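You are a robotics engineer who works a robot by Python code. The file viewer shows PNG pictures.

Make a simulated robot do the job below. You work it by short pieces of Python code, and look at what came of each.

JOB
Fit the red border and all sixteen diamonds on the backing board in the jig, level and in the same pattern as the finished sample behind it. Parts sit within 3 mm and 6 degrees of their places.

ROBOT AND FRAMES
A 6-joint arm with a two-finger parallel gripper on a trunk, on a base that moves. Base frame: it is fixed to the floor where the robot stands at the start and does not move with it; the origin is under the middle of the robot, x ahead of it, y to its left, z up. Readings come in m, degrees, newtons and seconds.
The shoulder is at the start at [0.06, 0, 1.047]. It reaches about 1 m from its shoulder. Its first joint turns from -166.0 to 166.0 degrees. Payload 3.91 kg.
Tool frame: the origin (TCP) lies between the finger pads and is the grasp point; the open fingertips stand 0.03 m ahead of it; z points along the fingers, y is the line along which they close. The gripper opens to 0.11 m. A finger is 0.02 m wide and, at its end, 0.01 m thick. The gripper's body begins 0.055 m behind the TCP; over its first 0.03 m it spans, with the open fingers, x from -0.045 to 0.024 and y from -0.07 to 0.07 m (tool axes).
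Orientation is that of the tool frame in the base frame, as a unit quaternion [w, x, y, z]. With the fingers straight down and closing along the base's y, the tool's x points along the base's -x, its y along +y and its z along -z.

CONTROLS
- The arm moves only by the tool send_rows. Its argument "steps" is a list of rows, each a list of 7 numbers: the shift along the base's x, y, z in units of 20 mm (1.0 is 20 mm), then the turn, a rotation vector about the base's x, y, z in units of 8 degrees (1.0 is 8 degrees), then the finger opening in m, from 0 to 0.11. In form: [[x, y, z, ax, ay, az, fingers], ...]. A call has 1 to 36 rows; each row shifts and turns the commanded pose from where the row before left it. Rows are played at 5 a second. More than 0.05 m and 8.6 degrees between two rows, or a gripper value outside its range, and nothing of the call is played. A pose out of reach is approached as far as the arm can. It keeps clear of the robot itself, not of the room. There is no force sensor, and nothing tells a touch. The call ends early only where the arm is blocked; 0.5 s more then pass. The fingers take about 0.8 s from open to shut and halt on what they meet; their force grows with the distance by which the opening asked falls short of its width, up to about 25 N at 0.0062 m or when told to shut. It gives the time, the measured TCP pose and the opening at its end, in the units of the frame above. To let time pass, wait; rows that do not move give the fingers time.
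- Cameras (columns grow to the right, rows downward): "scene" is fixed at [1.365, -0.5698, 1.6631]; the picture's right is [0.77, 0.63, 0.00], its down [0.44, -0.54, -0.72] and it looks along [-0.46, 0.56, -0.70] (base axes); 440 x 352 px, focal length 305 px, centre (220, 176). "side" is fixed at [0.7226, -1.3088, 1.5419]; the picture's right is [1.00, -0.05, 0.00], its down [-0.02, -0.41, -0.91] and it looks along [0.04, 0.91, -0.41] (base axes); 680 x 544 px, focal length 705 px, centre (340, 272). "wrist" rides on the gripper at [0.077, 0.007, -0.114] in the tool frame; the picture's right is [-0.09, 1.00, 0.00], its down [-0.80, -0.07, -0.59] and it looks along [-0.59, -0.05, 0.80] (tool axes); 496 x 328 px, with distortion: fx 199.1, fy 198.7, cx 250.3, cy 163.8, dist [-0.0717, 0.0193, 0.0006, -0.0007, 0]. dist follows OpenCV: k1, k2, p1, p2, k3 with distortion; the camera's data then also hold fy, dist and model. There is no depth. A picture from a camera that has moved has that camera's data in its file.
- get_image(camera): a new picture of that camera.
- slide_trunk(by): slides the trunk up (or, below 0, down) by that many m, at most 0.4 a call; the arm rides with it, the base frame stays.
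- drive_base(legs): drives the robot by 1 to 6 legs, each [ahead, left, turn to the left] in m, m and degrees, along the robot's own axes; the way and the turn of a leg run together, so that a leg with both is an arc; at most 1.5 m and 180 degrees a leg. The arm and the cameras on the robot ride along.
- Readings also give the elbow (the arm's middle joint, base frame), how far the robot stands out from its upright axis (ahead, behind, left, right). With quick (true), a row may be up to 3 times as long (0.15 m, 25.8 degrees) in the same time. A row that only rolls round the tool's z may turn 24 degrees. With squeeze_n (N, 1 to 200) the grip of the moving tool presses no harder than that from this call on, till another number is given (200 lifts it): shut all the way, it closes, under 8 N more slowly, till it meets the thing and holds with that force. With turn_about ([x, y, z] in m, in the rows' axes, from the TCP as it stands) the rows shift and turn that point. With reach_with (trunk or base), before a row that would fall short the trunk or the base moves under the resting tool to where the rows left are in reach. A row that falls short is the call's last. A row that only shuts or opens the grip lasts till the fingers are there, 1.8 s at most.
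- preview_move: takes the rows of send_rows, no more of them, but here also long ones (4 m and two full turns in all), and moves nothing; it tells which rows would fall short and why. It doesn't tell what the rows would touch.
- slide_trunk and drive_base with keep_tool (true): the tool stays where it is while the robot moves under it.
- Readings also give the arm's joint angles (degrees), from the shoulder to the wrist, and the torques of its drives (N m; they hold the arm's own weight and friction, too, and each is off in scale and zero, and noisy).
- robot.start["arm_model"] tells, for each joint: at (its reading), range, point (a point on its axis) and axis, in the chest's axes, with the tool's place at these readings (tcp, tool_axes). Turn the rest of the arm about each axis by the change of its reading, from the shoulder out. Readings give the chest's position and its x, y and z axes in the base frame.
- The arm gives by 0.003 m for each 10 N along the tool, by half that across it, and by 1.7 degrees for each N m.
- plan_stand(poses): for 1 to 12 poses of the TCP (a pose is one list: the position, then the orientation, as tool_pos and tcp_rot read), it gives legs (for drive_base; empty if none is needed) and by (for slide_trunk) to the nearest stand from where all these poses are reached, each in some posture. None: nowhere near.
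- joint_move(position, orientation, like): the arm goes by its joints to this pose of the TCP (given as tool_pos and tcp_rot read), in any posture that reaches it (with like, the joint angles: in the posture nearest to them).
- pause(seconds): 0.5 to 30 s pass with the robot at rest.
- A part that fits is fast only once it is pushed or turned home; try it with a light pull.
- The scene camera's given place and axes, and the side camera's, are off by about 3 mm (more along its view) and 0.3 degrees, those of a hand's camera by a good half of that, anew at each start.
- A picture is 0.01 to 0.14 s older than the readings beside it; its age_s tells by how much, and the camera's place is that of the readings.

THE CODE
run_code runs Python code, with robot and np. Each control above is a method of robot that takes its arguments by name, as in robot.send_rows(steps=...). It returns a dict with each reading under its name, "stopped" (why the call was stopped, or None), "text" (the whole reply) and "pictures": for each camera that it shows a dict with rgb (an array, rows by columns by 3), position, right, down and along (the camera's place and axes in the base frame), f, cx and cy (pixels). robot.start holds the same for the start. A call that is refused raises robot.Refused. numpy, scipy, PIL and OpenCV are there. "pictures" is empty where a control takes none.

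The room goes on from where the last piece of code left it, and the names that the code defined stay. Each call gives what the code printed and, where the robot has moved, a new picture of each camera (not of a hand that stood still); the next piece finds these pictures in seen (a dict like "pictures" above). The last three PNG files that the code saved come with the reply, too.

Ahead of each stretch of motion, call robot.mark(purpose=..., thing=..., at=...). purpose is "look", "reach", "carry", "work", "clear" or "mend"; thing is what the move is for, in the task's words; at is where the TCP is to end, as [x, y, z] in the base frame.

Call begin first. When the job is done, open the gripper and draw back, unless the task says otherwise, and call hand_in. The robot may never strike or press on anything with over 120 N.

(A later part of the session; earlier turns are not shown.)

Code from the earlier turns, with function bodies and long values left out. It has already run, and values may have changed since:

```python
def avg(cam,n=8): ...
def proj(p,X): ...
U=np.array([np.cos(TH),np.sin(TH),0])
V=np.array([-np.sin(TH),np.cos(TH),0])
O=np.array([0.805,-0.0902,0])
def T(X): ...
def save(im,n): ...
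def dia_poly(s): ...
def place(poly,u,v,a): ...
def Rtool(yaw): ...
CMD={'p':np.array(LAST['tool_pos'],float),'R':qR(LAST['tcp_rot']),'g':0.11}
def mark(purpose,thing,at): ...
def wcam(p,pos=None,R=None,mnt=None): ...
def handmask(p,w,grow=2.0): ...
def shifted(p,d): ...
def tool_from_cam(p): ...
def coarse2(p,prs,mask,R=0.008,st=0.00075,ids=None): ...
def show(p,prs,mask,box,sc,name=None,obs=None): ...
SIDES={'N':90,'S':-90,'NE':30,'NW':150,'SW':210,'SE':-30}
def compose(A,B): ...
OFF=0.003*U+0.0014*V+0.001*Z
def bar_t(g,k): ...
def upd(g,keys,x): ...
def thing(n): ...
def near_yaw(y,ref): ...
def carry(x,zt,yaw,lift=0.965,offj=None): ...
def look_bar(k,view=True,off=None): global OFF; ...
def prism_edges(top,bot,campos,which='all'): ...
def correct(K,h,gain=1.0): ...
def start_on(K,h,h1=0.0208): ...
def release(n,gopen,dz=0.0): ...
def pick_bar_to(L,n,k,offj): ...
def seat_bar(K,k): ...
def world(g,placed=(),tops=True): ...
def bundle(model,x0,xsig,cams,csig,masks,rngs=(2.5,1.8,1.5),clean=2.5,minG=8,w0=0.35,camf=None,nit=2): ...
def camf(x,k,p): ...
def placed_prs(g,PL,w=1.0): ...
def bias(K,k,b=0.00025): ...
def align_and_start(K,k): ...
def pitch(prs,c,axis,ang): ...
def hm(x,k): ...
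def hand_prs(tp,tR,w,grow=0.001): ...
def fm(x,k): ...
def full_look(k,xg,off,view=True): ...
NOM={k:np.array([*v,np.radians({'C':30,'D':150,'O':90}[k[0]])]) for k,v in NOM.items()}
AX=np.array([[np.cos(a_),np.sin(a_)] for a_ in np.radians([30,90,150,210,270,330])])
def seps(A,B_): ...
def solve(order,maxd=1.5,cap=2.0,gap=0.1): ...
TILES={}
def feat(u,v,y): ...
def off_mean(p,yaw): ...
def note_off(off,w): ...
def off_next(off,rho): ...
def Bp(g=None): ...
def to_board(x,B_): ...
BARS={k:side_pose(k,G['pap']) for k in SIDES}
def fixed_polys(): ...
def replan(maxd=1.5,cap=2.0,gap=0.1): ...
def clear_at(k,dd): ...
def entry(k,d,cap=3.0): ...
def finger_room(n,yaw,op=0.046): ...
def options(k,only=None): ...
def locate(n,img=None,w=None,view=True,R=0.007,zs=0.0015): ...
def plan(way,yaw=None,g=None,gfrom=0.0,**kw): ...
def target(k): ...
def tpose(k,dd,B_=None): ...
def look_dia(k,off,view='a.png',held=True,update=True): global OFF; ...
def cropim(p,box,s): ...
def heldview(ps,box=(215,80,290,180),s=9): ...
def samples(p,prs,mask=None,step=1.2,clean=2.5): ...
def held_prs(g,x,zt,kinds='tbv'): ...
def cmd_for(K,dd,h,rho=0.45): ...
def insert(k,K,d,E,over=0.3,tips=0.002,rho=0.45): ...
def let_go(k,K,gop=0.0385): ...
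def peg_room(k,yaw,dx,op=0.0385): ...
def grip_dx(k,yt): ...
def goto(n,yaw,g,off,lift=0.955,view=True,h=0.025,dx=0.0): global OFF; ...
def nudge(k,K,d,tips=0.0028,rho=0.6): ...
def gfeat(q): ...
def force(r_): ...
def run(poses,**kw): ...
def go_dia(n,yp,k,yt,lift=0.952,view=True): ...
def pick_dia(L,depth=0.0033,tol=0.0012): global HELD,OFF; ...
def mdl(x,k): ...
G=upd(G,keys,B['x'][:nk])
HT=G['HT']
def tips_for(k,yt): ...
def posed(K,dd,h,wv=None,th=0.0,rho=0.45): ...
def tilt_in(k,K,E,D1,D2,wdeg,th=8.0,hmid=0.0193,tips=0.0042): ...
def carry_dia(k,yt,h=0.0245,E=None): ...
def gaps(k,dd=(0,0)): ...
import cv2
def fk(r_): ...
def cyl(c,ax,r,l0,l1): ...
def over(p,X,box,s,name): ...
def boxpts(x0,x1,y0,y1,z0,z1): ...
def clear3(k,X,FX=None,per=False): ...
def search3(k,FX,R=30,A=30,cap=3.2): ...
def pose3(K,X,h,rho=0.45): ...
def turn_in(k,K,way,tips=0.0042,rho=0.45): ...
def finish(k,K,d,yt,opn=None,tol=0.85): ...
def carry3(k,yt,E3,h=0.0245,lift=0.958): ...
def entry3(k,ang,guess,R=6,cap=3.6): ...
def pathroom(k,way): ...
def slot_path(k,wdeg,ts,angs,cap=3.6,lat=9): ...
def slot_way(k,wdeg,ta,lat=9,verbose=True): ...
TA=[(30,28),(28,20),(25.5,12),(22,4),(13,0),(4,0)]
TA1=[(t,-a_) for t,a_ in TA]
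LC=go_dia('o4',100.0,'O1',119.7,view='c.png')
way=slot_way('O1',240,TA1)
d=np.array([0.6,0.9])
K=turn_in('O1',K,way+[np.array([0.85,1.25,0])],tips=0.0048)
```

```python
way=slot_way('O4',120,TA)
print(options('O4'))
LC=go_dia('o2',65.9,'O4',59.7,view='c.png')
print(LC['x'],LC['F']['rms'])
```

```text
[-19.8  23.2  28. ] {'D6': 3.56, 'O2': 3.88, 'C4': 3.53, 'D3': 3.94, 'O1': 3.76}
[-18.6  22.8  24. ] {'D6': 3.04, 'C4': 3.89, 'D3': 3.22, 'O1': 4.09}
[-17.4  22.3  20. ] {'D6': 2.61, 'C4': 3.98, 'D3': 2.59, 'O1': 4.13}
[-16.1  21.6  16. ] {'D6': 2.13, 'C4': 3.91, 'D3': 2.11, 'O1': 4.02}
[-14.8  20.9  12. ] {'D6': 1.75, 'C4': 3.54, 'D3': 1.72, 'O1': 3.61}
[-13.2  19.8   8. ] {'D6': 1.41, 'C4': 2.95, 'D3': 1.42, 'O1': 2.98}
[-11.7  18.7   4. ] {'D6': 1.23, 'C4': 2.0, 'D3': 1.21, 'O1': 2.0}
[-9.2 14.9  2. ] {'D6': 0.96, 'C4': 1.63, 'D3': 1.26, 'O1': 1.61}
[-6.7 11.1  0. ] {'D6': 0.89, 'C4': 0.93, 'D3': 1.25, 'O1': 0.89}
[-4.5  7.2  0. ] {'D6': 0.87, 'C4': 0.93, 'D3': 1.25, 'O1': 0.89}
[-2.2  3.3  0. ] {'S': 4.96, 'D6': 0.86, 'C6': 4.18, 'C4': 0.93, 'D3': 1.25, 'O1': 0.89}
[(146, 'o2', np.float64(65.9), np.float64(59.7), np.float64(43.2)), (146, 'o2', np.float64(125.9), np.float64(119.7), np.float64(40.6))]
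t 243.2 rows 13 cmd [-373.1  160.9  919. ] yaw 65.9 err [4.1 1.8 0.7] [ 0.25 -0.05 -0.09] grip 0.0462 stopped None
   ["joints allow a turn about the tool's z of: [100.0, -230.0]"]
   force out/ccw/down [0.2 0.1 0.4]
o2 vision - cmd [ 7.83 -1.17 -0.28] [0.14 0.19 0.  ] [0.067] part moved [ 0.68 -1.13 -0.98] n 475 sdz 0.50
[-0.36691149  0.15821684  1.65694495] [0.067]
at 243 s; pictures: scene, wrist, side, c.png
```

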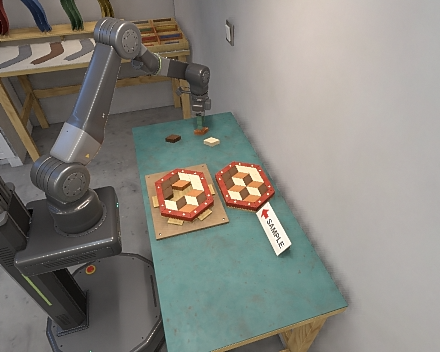

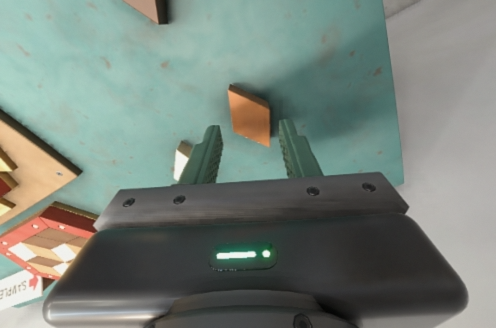

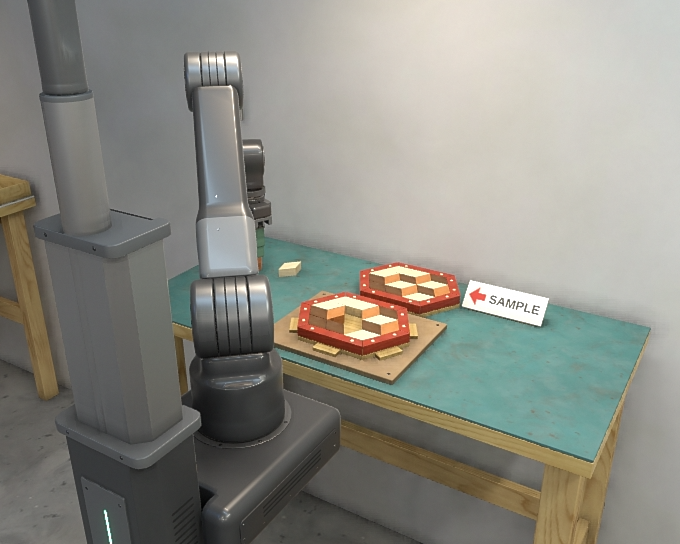

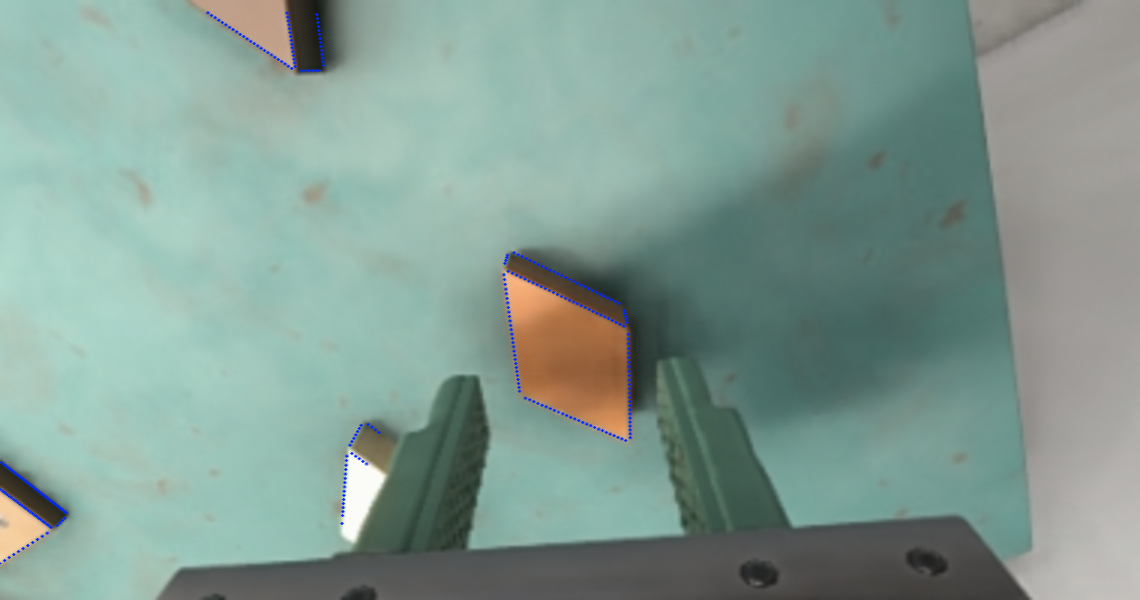

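```python
pick_dia(LC,depth=0.0033); K=carry3('O4',59.7,way[0]); d,E,c_=target('O4'); way=slot_way('O4',120,TA)
print({k:((v-NOM[k])*[1000,1000,57.3]).round(2) for k,v in TILES.items()})
```

```text
t 244.4 rows 4 cmd [-373.5  159.6  893.9] yaw 64.9 err [2.5 3.4 2.3] [ 0.03 -0.11 -0.07] grip 0.0462 stopped None
   ["joints allow a turn about the tool's z of: [100.0, -240.0]"]
   force out/ccw/down [ 0.1 -0.4 -0.4]
o2 vision - cmd [5.89 0.01 0.08] [0.03 0.11 0.13] [0.112] part moved [-0.01 -0.11 -0.01] n 427 sdz 0.40
t 245.2 rows 1 cmd [-373.5  159.6  893.9] yaw 64.9 err [1.  1.8 2.3] [-0.19 -0.17 -0.07] grip 0.0332 stopped None
   ["joints allow a turn about the tool's z of: [100.0, -240.0]"]
   force out/ccw/down [-0.2  0.1  0. ]
o2 vision - cmd [ 6.18 -0.42  0.64] [0.16 0.12 0.08] [0.107] part moved [-0.78  0.11  0.66] n 388 sdz 0.52
held top centre in tool [ 0.98 -0.11 27.36] angle 30.58 depth 2.6
t 248.9 rows 13 cmd [ -4.4  -9.3 938.9] yaw 87.3 err [2.5 3.5 0.6] [-0.1   0.2  -0.56] grip 0.0334 stopped None
   ["joints allow a turn about the tool's z of: [160.0, -180.0]"]
   force out/ccw/down [-0.4  0.5  0.1]
vision - cmd [ 7.95  1.42 -0.92] [-0.12  0.28 -0.34] [0.084] board [-0.12  0.02  0.04] moved {}
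  held - predicted [ 0.16 -0.05  0.09 -0.06] [0.135] | from nominal [-16.89  25.18] 27.70 deg height 23.4 tips 20.8 room -0.87 [-0.76, -14.35, 1.37, -4.29, -0.6, 0.12, -0.05]
room now [0.36]
O4 target [ 0.36 -0.1 ] entry [-0.34  0.1 ] room 0.92 later {'D2': 0.8, 'C5': 0.7}
[-19.8  23.2  28. ] {'D6': 3.54, 'O2': 3.87, 'C4': 3.53, 'D3': 3.87, 'O1': 3.78}
[-18.6  22.7  24. ] {'D6': 2.99, 'C4': 3.92, 'D3': 3.17, 'O1': 4.12}
[-17.4  22.3  20. ] {'D6': 2.52, 'C4': 4.03, 'D3': 2.57, 'O1': 4.19}
[-16.1  21.6  16. ] {'D6': 2.03, 'C4': 3.96, 'D3': 2.08, 'O1': 4.09}
[-14.8  20.9  12. ] {'D6': 1.64, 'C4': 3.59, 'D3': 1.69, 'O1': 3.68}
[-13.3  19.8   8. ] {'D6': 1.32, 'C4': 2.97, 'D3': 1.37, 'O1': 3.02}
[-11.7  18.7   4. ] {'D6': 1.16, 'C4': 2.0, 'D3': 1.13, 'O1': 2.01}
[-9.2 14.9  2. ] {'D6': 0.89, 'C4': 1.63, 'D3': 1.18, 'O1': 1.63}
[-6.7 11.1  0. ] {'D6': 0.91, 'C4': 0.93, 'D3': 1.17, 'O1': 0.91}
[-4.5  7.2  0. ] {'D6': 0.91, 'C4': 0.93, 'D3': 1.17, 'O1': 0.91}
[-2.2  3.3  0. ] {'S': 4.78, 'D6': 0.91, 'C6': 4.26, 'C4': 0.93, 'D3': 1.17, 'O1': 0.91}
{'C1': array([-0.65,  0.23, -0.54]), 'C3': array([ 0.33,  0.78, -0.1 ]), 'D5': array([-0.68, -0.16,  0.16]), 'D4': array([-0.51,  0.34, -0.05]), 'D6': array([-0.45, -0.  , -0.04]), 'O2': array([ 0.2 , -0.68, -0.16]), 'O3': array([0.25, 0.3 , 0.46]), 'C2': array([-0.1 ,  0.18, -0.07]), 'D1': array([-0.12,  0.02, -0.3 ]), 'C6': array([-0.02, -0.27, -0.48]), 'C4': array([-0.61,  0.07,  0.58]), 'D3': array([ 0.56, -0.49,  0.19]), 'O1': array([-0.02, -0.13, -0.07])}
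at 249 s; pictures: scene, wrist, side, b.png, a.png
```

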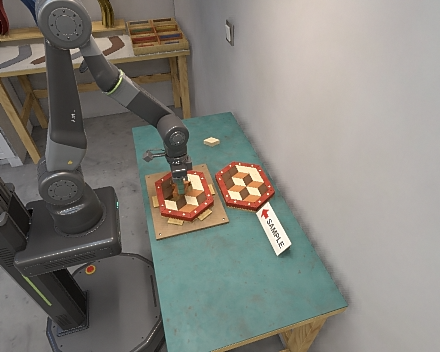

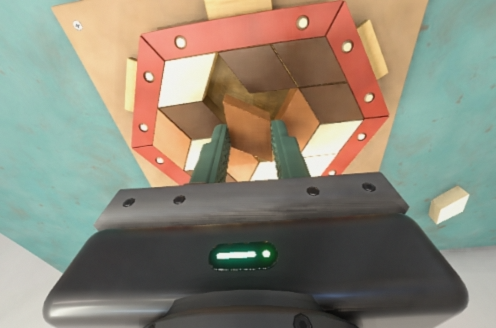

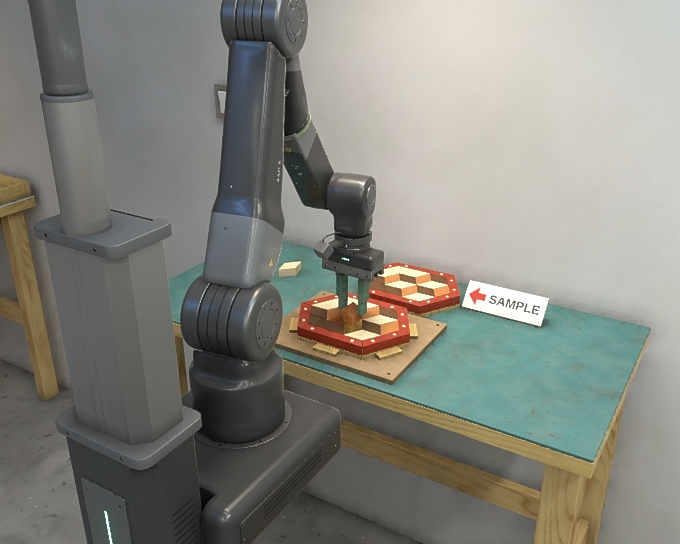

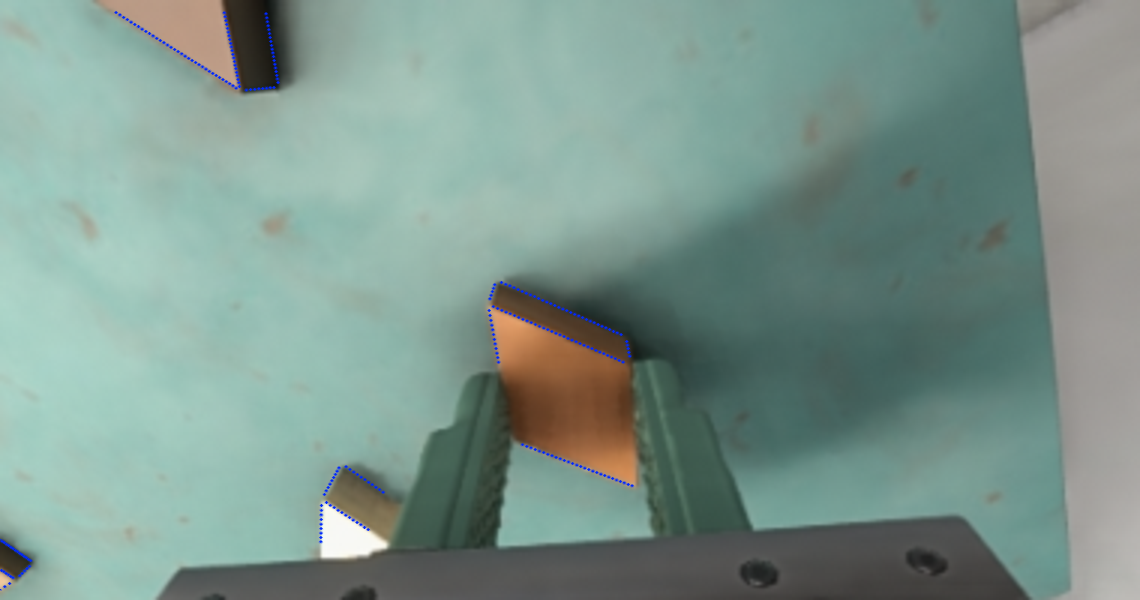

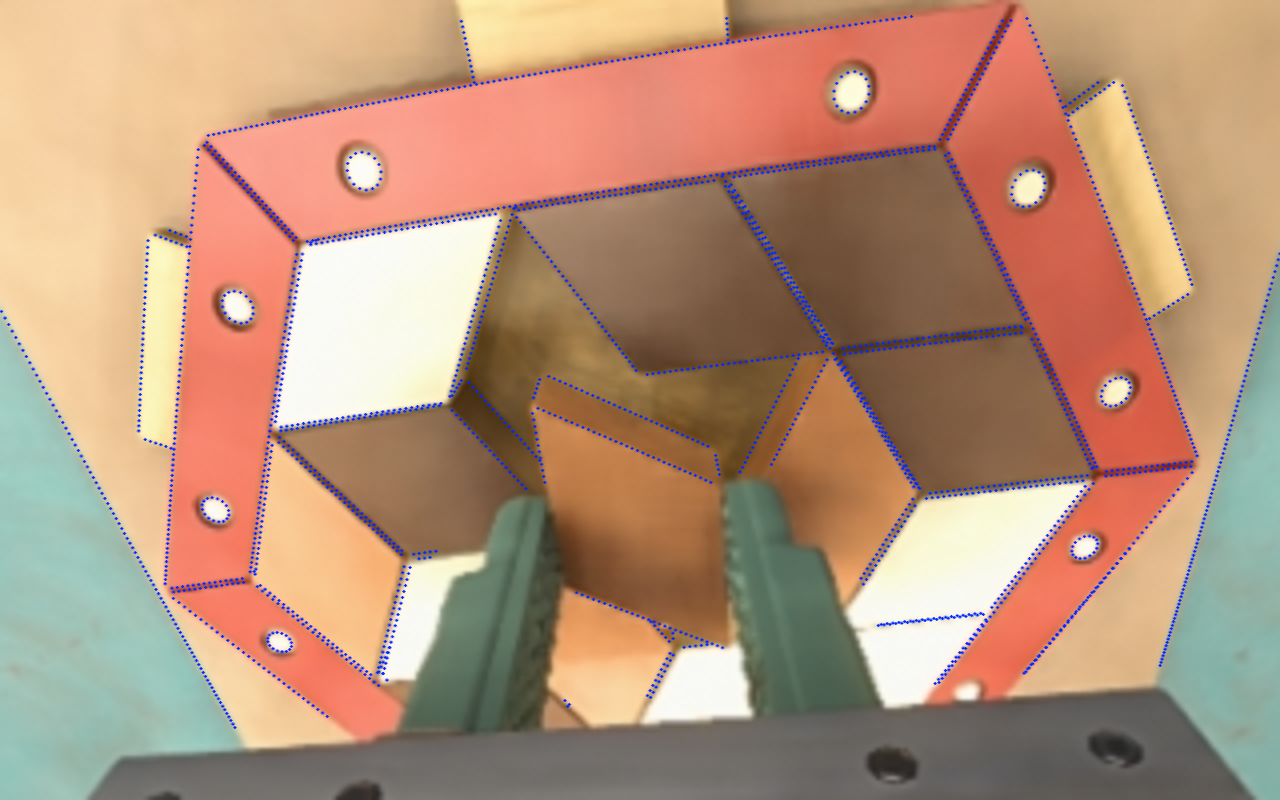

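```python
d=np.array([0.8,-0.9])
K=turn_in('O4',K,way+[np.array([1.2,-1.4,0])],tips=0.0048); K2=finish('O4',K,d,59.7,opn=140)
```

```text
t 251.2 rows 9 cmd [ 15.2 -34.9 922.2] yaw 59.6 err [2.8 3.8 0. ] [ 0.    0.   -0.22] grip 0.0334 stopped None
   ["joints allow a turn about the tool's z of: [130.0, -210.0]"]
   force out/ccw/down [-0.4  0.9  0.7]
vision - cmd [ 6.47  0.72 -1.22] [ 0.07  0.23 -0.15] [0.098] board [-0.06 -0.03 -0.01] moved {}
  held - predicted [ 0.24  0.02 -0.03  0.05] [0.115] | from nominal [ 0.96 -0.66] 0.11 deg height 6.5 tips 3.8 room -0.51 [-0.82, -13.51, 1.42, -3.58, -0.55, 0.15, -0.03]
t 251.9 rows 1 cmd [ 15.2 -34.9 922.2] yaw 59.6 err [3.2 3.9 0.3] [-0.11 -0.03 -0.22] grip 0.0379 stopped None
   ["joints allow a turn about the tool's z of: [130.0, -210.0]"]
   force out/ccw/down [-0.4  1.3 -0.8]
vision - cmd [ 6.11  1.22 -0.71] [ 0.03  0.2  -0.14] [0.082] board [-0.04 -0.03  0.01] moved {'O4': [0.1, 1.3, 0.0]}
O4 lies at [1.01 0.65 0.13]
at 252 s; pictures: scene, wrist, side, a.png, b.png
```

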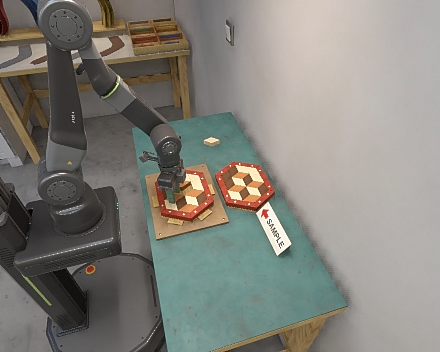

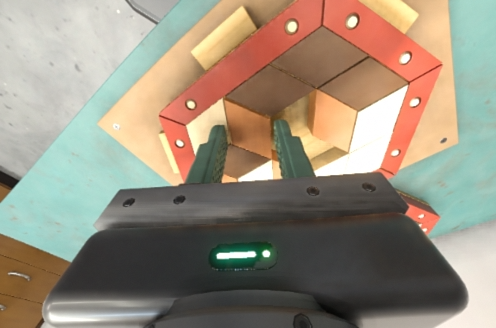

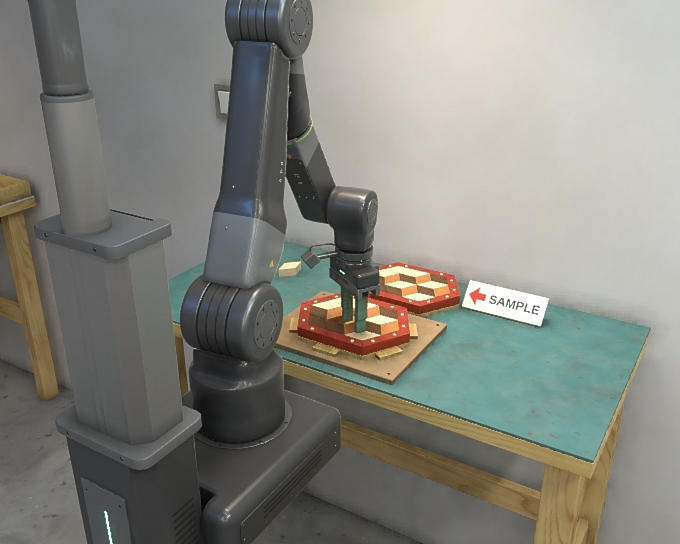

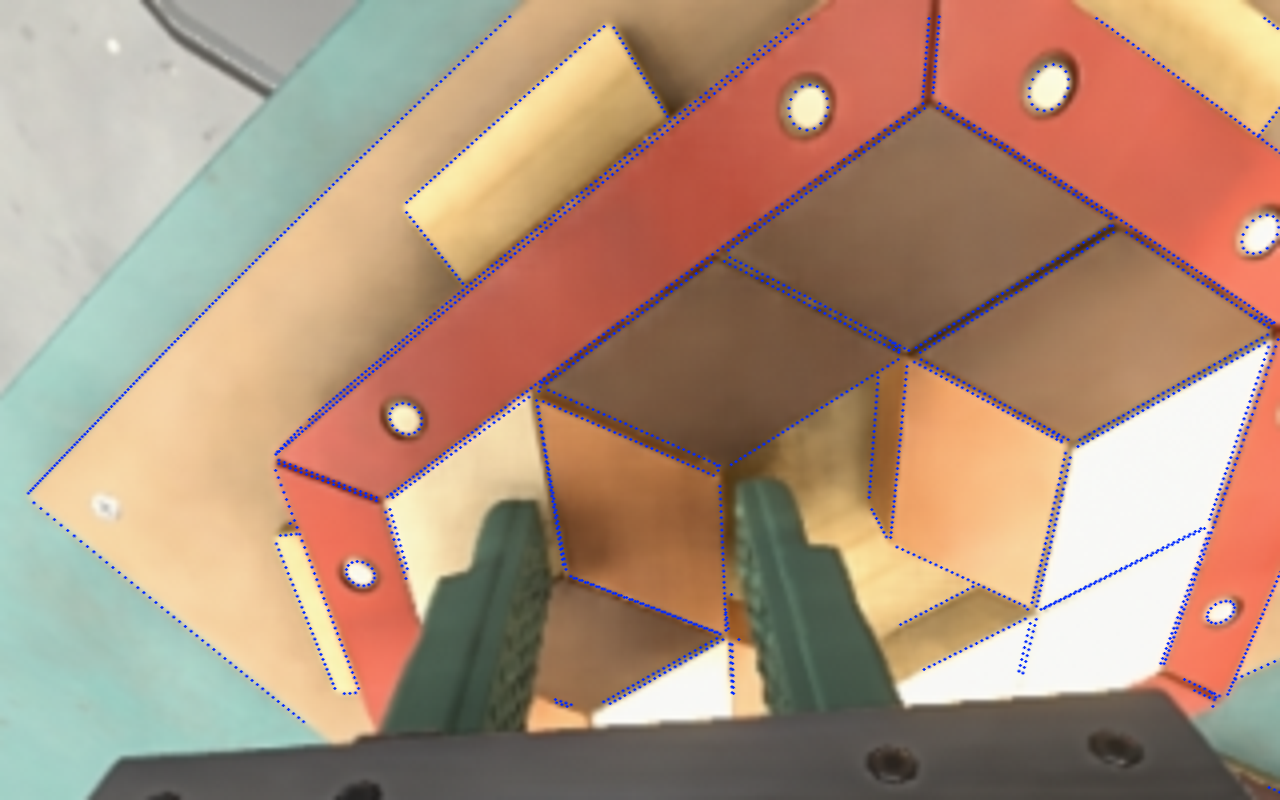

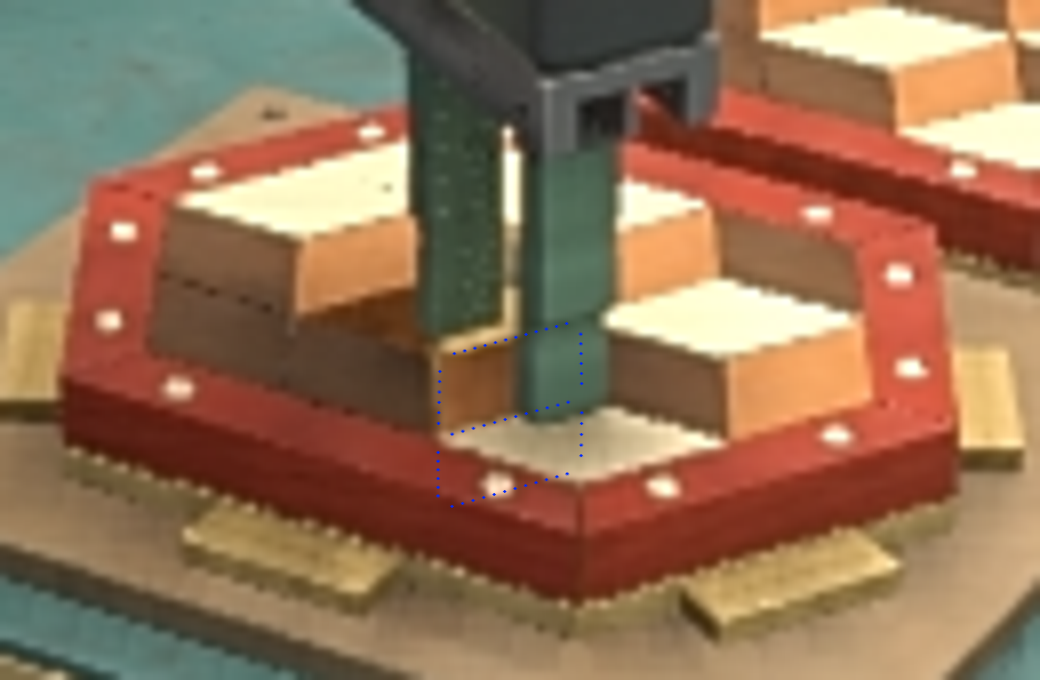

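```python
def held_verts(tp,tR):
    """bottom corners of the held diamond: board xy (mm) and height over the board (mm)"""
    v=place(dia_poly(0.0391),0,0,HELD['ang']); loc=Rtool(0).inv().apply(v[:,:1]*U+v[:,1:]*V)+HELD['c']+[0,0,HT]
    Xw=np.array([T(x) for x in tp+tR.apply(loc)]); return np.array([to_board(np.r_[x[:2],0],Bp())[:2] for x in Xw])*1000,(Xw[:,2]-G['zb'])*1000
def report(k,tp,tR):
    xy,h=held_verts(tp,tR); FX=fixed_polys(); print('  centre',(xy.mean(0)-NOM[k][:2]*1000).round(2),'h %.1f'%h.mean())
    for q,hh in zip(xy,h):
        o={}
        for n,Q in FX.items():
            s=((AX@q)-(Q@AX.T*1000).max(0)).max()
            if s<4.5: o[n]=round(float(s),1)
        print('   corner',(q-NOM[k][:2]*1000).round(1),'h %.1f'%hh,o)
def pred(K,P,k,rho=0.45):
    o=off_next(K['off'],rho); report(k,P['p']+o,P['R'])
def look_tilt(k,off,view='a.png'):
    global OFF
    H=avg('wrist',6); m0=handmask(H,HELD['w']); g0=wcam(H,CMD['p']+off)
    def hpts(p):
        tp,tR=tool_from_cam(p); v=place(dia_poly(0.0391),0,0,HELD['ang']); loc=Rtool(0).inv().apply(v[:,:1]*U+v[:,1:]*V)+HELD['c']; return tp+tR.apply(np.r_[loc,loc+[0,0,HT]])
    hull=cv2.convexHull(np.round(proj(g0,hpts(g0))).astype(np.int32)); mm=np.zeros(m0.shape,np.uint8); cv2.fillConvexPoly(mm,hull,1); mm=cv2.dilate(mm,np.ones((7,7),np.uint8))>0
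    m=m0&~mm if MASKTRUE else m0|mm
    ALL={**BARS,**TILES}; ks=list(ALL)
    def mdl(x,kk=0):
        g=upd(G,['bu','bv','ba'],x[:3]); return world(g,SIDES)+placed_prs(g,{q:compose(x[:3],x[3+3*i:6+3*i]) for i,q in enumerate(ks)},0.9)
    x0=np.r_[Bp(),np.concatenate([ALL[q] for q in ks])]; g0=shifted(g0,-coarse2(g0,mdl(x0),m,R=0.0045))
    sg=[.0003,.0003,.003]+sum([[.0003,.0003,.005] if q in SIDES else [.0005,.0005,.012] for q in ks],[])
    R_=bundle(mdl,x0,sg,[g0],[(0.0015,0.4)],[m],clean=2.2,rngs=(2,1.5,1.3)); p=R_['cams'][0]; tp,tR=tool_from_cam(p); OFF=tp-CMD['p']
    new={q:R_['x'][3+3*i:6+3*i] for i,q in enumerate(ks)}
    print('vision - cmd',(T(O+OFF)*1000).round(2),R_['rms'],'moved',{q:((new[q]-ALL[q])*[1000,1000,57.3]).round(1).tolist() for q in ks if np.hypot(*(new[q]-ALL[q])[:2])>0.0004}); report(k,tp,tR)
    im=show(p,mdl(R_['x']),m,(150,30,350,190),6); X=hpts(p); q=(proj(p,X)-[150,30])*6
    for i in range(4):
        for a_,b_ in ((i,(i+1)%4),(4+i,4+(i+1)%4),(i,i+4)):
            for s in np.linspace(0,1,14): cv2.circle(im,tuple(np.round(q[a_]*(1-s)+q[b_]*s).astype(int).tolist()),1,(0,255,0),-1)
    save(im,view); return dict(p=p,off=OFF,tp=tp,tR=tR)
mt=handmask(avg('wrist',1),0.0334); print(mt.dtype,mt[300,250],mt[20,250]); MASKTRUE=bool(mt[20,250])
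print(options('D2'))
LC=go_dia('d2',56.8,'D2',119.7,view='c.png')
print(LC['x'],LC['F']['rms'])
```

```text
uint8 1 0
[(146, 'd2', np.float64(56.8), np.float64(119.8), np.float64(125.1)), (158, 'd2', np.float64(116.8), np.float64(179.8), np.float64(77.0)), (205, 'd2', np.float64(116.8), np.float64(-0.2), np.float64(77.0))]
t 255.5 rows 12 cmd [-354.5   29.   918.8] yaw 56.8 err [ 4.2  2.7 -0.6] [-0.2  -0.16 -0.08] grip 0.0463 stopped None
   ["joints allow a turn about the tool's z of: [90.0, -250.0]"]
   force out/ccw/down [ 0.3  0.8 -0.7]
d2 vision - cmd [ 8.05 -0.43 -0.79] [0.05 0.17 0.04] [0.066] part moved [-0.57  0.15 -0.16] n 323 sdz 0.60
[-0.34922768  0.02732161  1.51174944] [0.066]
at 255 s; pictures: scene, wrist, side, c.png
```

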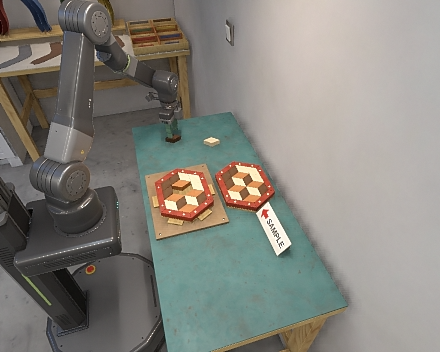

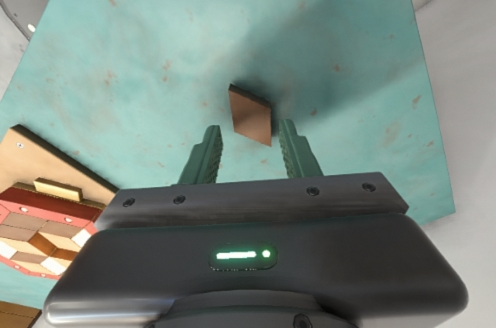

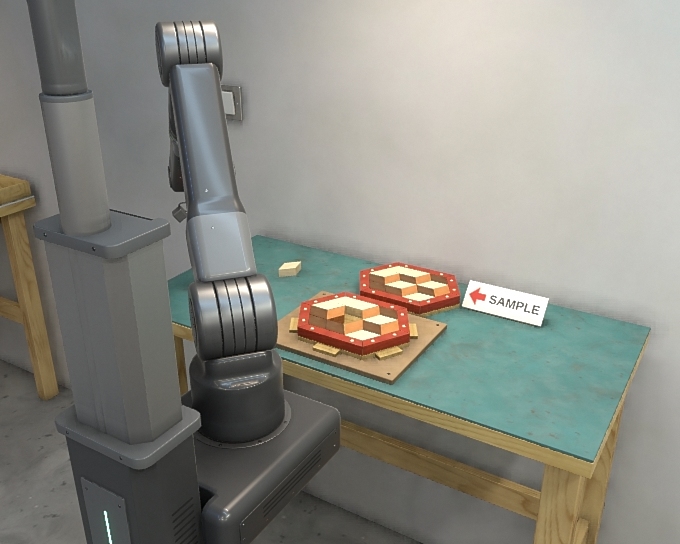

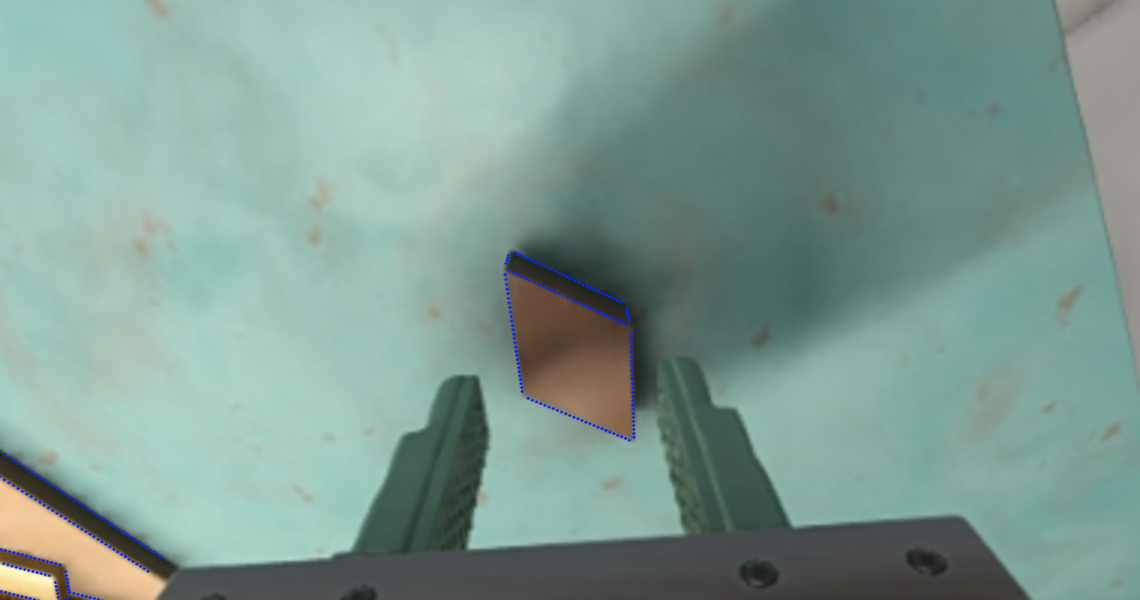

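```python
pick_dia(LC,depth=0.0036); E=np.array([4.5,-2.2]); K=carry3('D2',119.7,np.r_[E,0],h=0.026); print(gaps('D2'))
wv=np.array([-1.,0]); 
for nm,P_ in [('entry',posed(K,E,0.0212,wv,10)),('home',posed(K,[-2.4,0.3],0.0212,wv,10))]: print(nm); pred(K,P_,'D2')
```

```text
t 256.6 rows 4 cmd [-356.1   28.5  893.7] yaw 56.6 err [ 2.6  2.3 -0. ] [-0.2  -0.16  0.14] grip 0.0463 stopped None
   ["joints allow a turn about the tool's z of: [90.0, -250.0]"]
   force out/ccw/down [-0.1 -1.1  0.3]
d2 vision - cmd [ 5.81 -1.34 -0.22] [0.   0.15 0.04] [0.087] part moved [-0.3  -0.01 -0.1 ] n 300 sdz 0.50
t 257.6 rows 1 cmd [-356.1   28.5  893.7] yaw 56.6 err [2.6 2.8 0.3] [-0.25  0.07 -0.19] grip 0.0333 stopped None
   ["joints allow a turn about the tool's z of: [90.0, -250.0]"]
   force out/ccw/down [ 0.1 -0.1 -0.3]
d2 vision - cmd [ 6.27 -1.63 -0.43] [ 0.12  0.27 -0.01] [0.077] part moved [-0.64 -0.24  0.12] n 240 sdz 0.63
held top centre in tool [-1.700e-01 -1.000e-02  2.611e+01] angle 30.18 depth 3.9
t 261.1 rows 12 cmd [ -9.6  16.  939.2] yaw 119.6 err [0.1 0.4 0. ] [-0.01 -0.16 -0.2 ] grip 0.0333 stopped None
   ["joints allow a turn about the tool's z of: [190.0, -150.0]"]
   force out/ccw/down [0.1 0.7 1.4]
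vision - cmd [ 3.85 -1.36 -1.94] [-0.09  0.07 -0.12] [0.072] board [ 0.03 -0.05 -0.02] moved {}
  held - predicted [0.17 0.08 0.03 0.02] [0.092] | from nominal [ 3.66 -2.9 ] -0.07 deg height 24.0 tips 20.0 room -2.41 [-0.83, -15.27, 1.39, -3.96, -0.61, -0.02, -0.06]
room now [-2.44]
{'C1': (150, 1.57), 'C3': (150, 1.22), 'O2': (210, 0.79), 'C2': (90, 1.1), 'C4': (30, 0.68), 'D3': (330, 2.29), 'O1': (30, 0.66), 'O4': (330, 1.57)}
entry
  centre [ 4.38 -2.26] h 21.2
   corner [-24.5  14.6] h 16.1 {'O2': 3.8, 'C2': 3.4}
   corner [ -5.2 -19.2] h 19.5 {}
   corner [ 33.3 -19.2] h 26.3 {'C4': 2.0, 'D3': -1.0, 'O1': 4.1, 'O4': 1.1}
   corner [14.  14.7] h 22.9 {'O1': -1.9}
home
  centre [-2.51  0.24] h 21.2
   corner [-31.4  17.1] h 16.1 {'C1': 0.7, 'C3': -0.6, 'O2': 2.0, 'C2': 2.2}
   corner [-12.1 -16.7] h 19.5 {'O2': -1.1}
   corner [ 26.4 -16.7] h 26.3 {'C4': 3.2, 'O1': 3.1, 'O4': 4.3}
   corner [ 7.1 17.2] h 22.9 {'C2': 0.8, 'O1': 2.9}
at 261 s; pictures: scene, wrist, side, b.png, a.png
```

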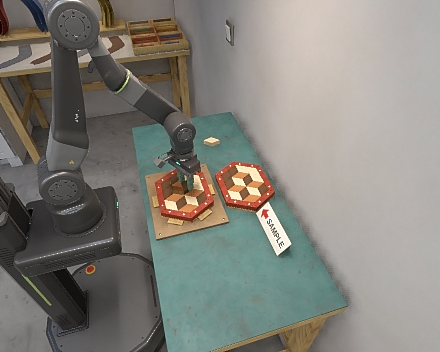

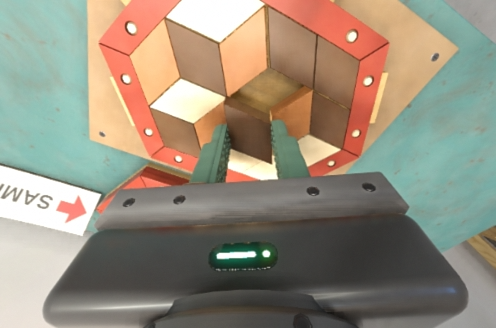

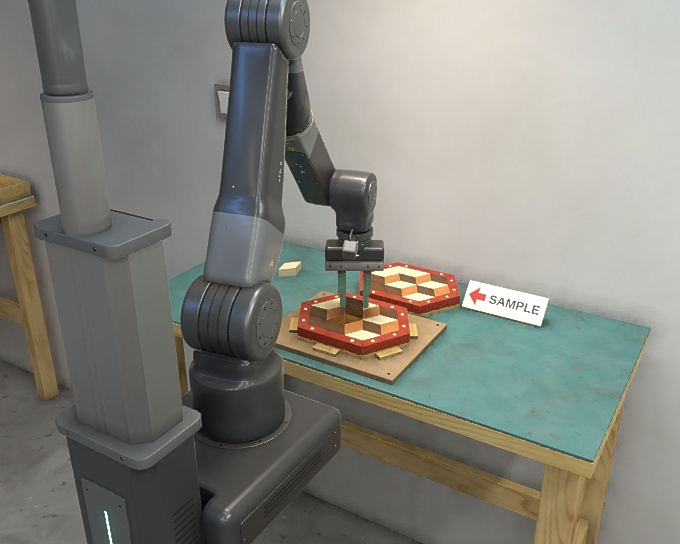

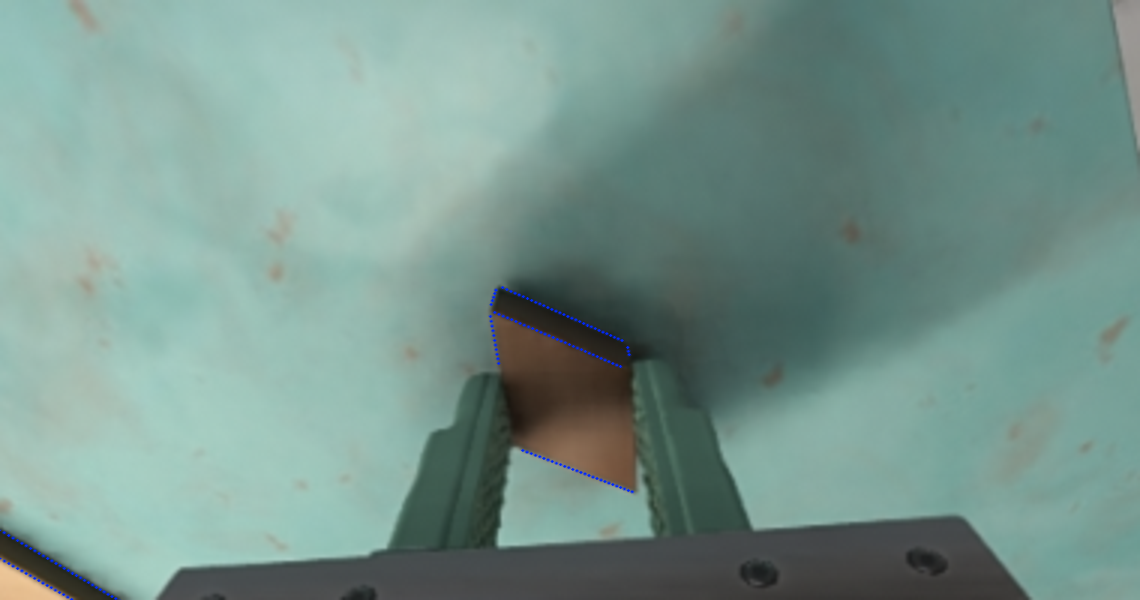

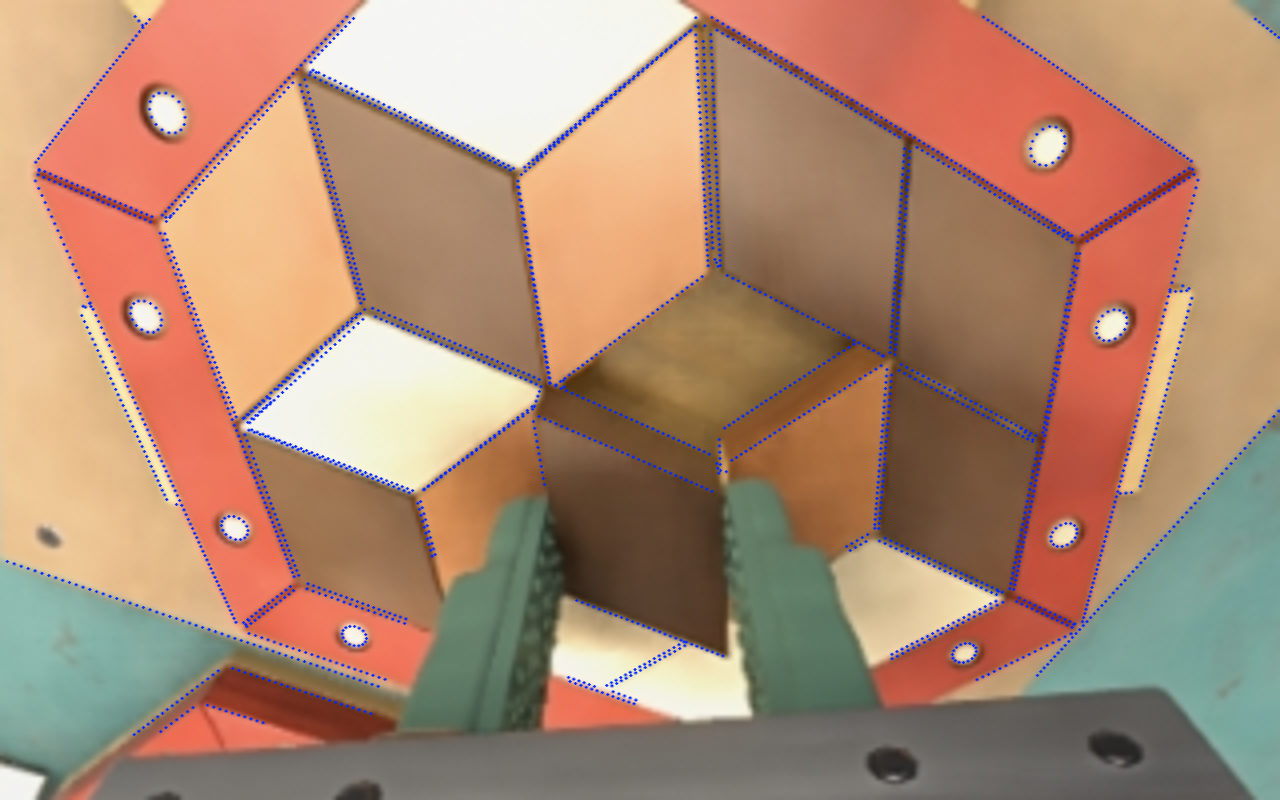

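```python
K0=K; D1=np.array([-2.4,-0.1]); D2=np.array([-0.1,0.6]); hm_=0.0210; hf=K['h']-K['tips']+0.0046
PA=[posed(K,E,0.0245,wv,4.5),posed(K,E,0.0236,wv,10),posed(K,E,hm_,wv,10),posed(K,(E+D1)/2,hm_,wv,10),posed(K,D1,hm_,wv,10)]
PBk=[posed(K,D1,0.0182,wv,6),posed(K,D1,0.0145,wv,1.5),posed(K,(D1+D2)/2,(0.0145+hf)/2),posed(K,D2,hf)]
mark('carry',thing(HELD['n']),PBk[-1]['p']); run(PA); KT=look_tilt('D2',off_next(K['off'],0.3))
```

```text
t 262.4 rows 5 cmd [-24.1  18.5 934.4] yaw 119.6 err [1.7 1.8 0.8] [-0.17 -0.18 -0.37] grip 0.0333 stopped None
   ["joints allow a turn about the tool's z of: [170.0, -170.0]"]
   force out/ccw/down [2.3 2.2 1.5]
vision - cmd [ 4.57  0.02 -0.21] [0.082] moved {'O2': [-0.5, 0.3, 0.2]}
  centre [-2.31  0.7 ] h 21.6
   corner [-31.1  17.7] h 16.5 {'C1': 0.1, 'C3': -0.0, 'O2': 2.0, 'C2': 1.7}
   corner [-12.  -16.2] h 19.9 {'O2': -0.8}
   corner [ 26.5 -16.3] h 26.7 {'C4': 3.3, 'O1': 2.8, 'O4': 4.3}
   corner [ 7.4 17.6] h 23.3 {'C2': 0.4, 'O1': 2.9}
at 262 s; pictures: scene, wrist, side, a.png
```

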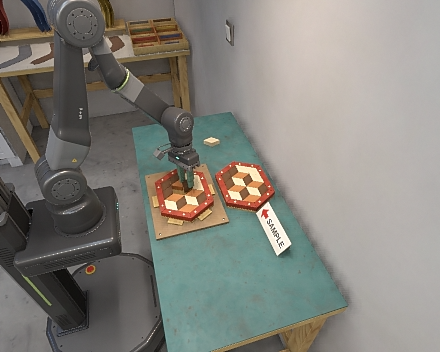

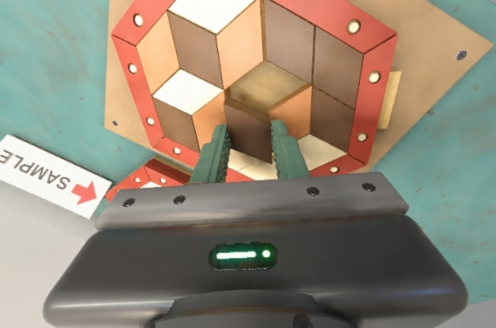

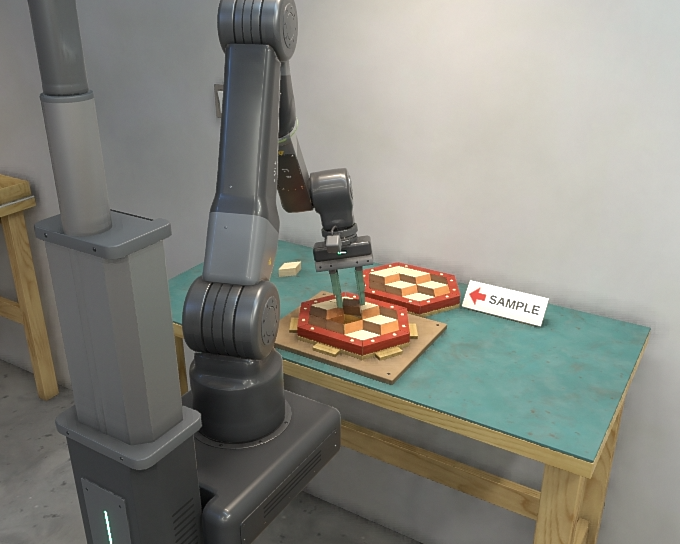

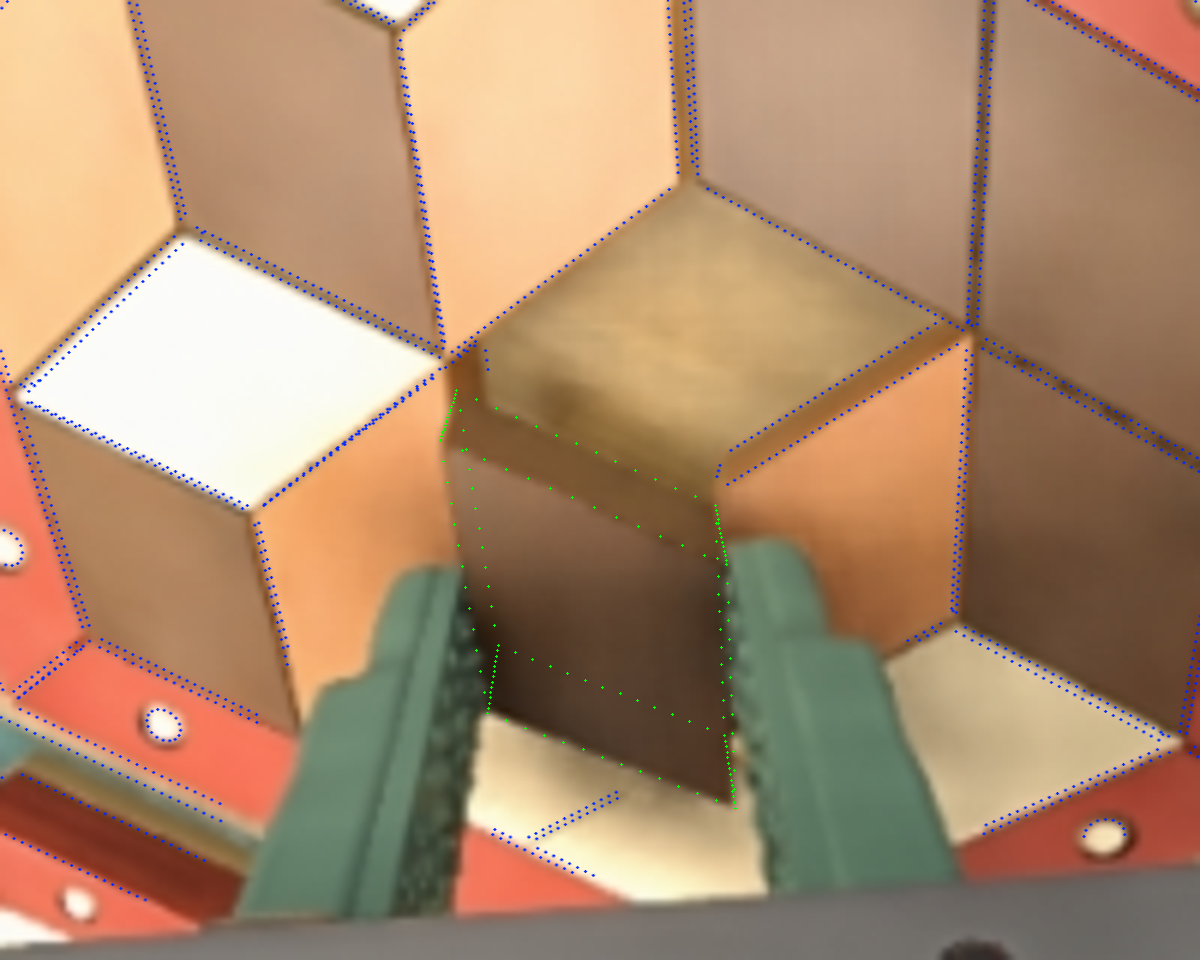

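```python
cur=dict(CMD)
def adj(P,dd): q=dict(P); q['p']=P['p']+(dd[0]*U+dd[1]*V)/1000; return q
PBk=[adj(PBk[0],(0.5,-0.25)),adj(PBk[1],(0.7,-0.25)),adj(PBk[2],(0.3,-0.1)),PBk[3]]
mark('carry',thing(HELD['n']),PBk[-1]['p']); run(PBk); K=look_dia('D2',off_next(KT['off'],0.3))
K2=finish('D2',K,D2,119.7,opn=270,tol=1.1)
```

```text
t 263.7 rows 4 cmd [-13.9  19.1 922.6] yaw 119.6 err [ 1.2  2.2 -0.1] [0.08 0.08 0.05] grip 0.0333 stopped None
   ["joints allow a turn about the tool's z of: [190.0, -150.0]"]
   force out/ccw/down [0.8 0.  0.4]
vision - cmd [ 4.09 -0.59 -1.51] [-0.12  0.37  0.07] [0.069] board [-0.25  0.05 -0.03] moved {'D6': [-0.2, -0.4, -0.0]}
  held - predicted [ 0.36  0.05 -0.    0.01] [0.109] | from nominal [-0.06  0.83] 0.18 deg height 7.8 tips 3.9 room 0.29 [-0.57, -16.26, 1.44, -4.41, -0.78, -0.16, 0.0]
t 264.4 rows 1 cmd [-13.9  19.1 922.6] yaw 119.6 err [ 0.9  2.8 -0.4] [-0.08  0.08  0.05] grip 0.0382 stopped None
   ["joints allow a turn about the tool's z of: [190.0, -150.0]"]
   force out/ccw/down [-0.   0.6 -0.1]
vision - cmd [ 3.97  0.26 -2.18] [-0.17  0.33  0.06] [0.073] board [-0.17  0.05 -0.02] moved {'D2': [-0.4, -0.8, -0.3]}
D2 lies at [-0.5  -0.01 -0.15]
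at 264 s; pictures: scene, wrist, side, a.png, b.png
```

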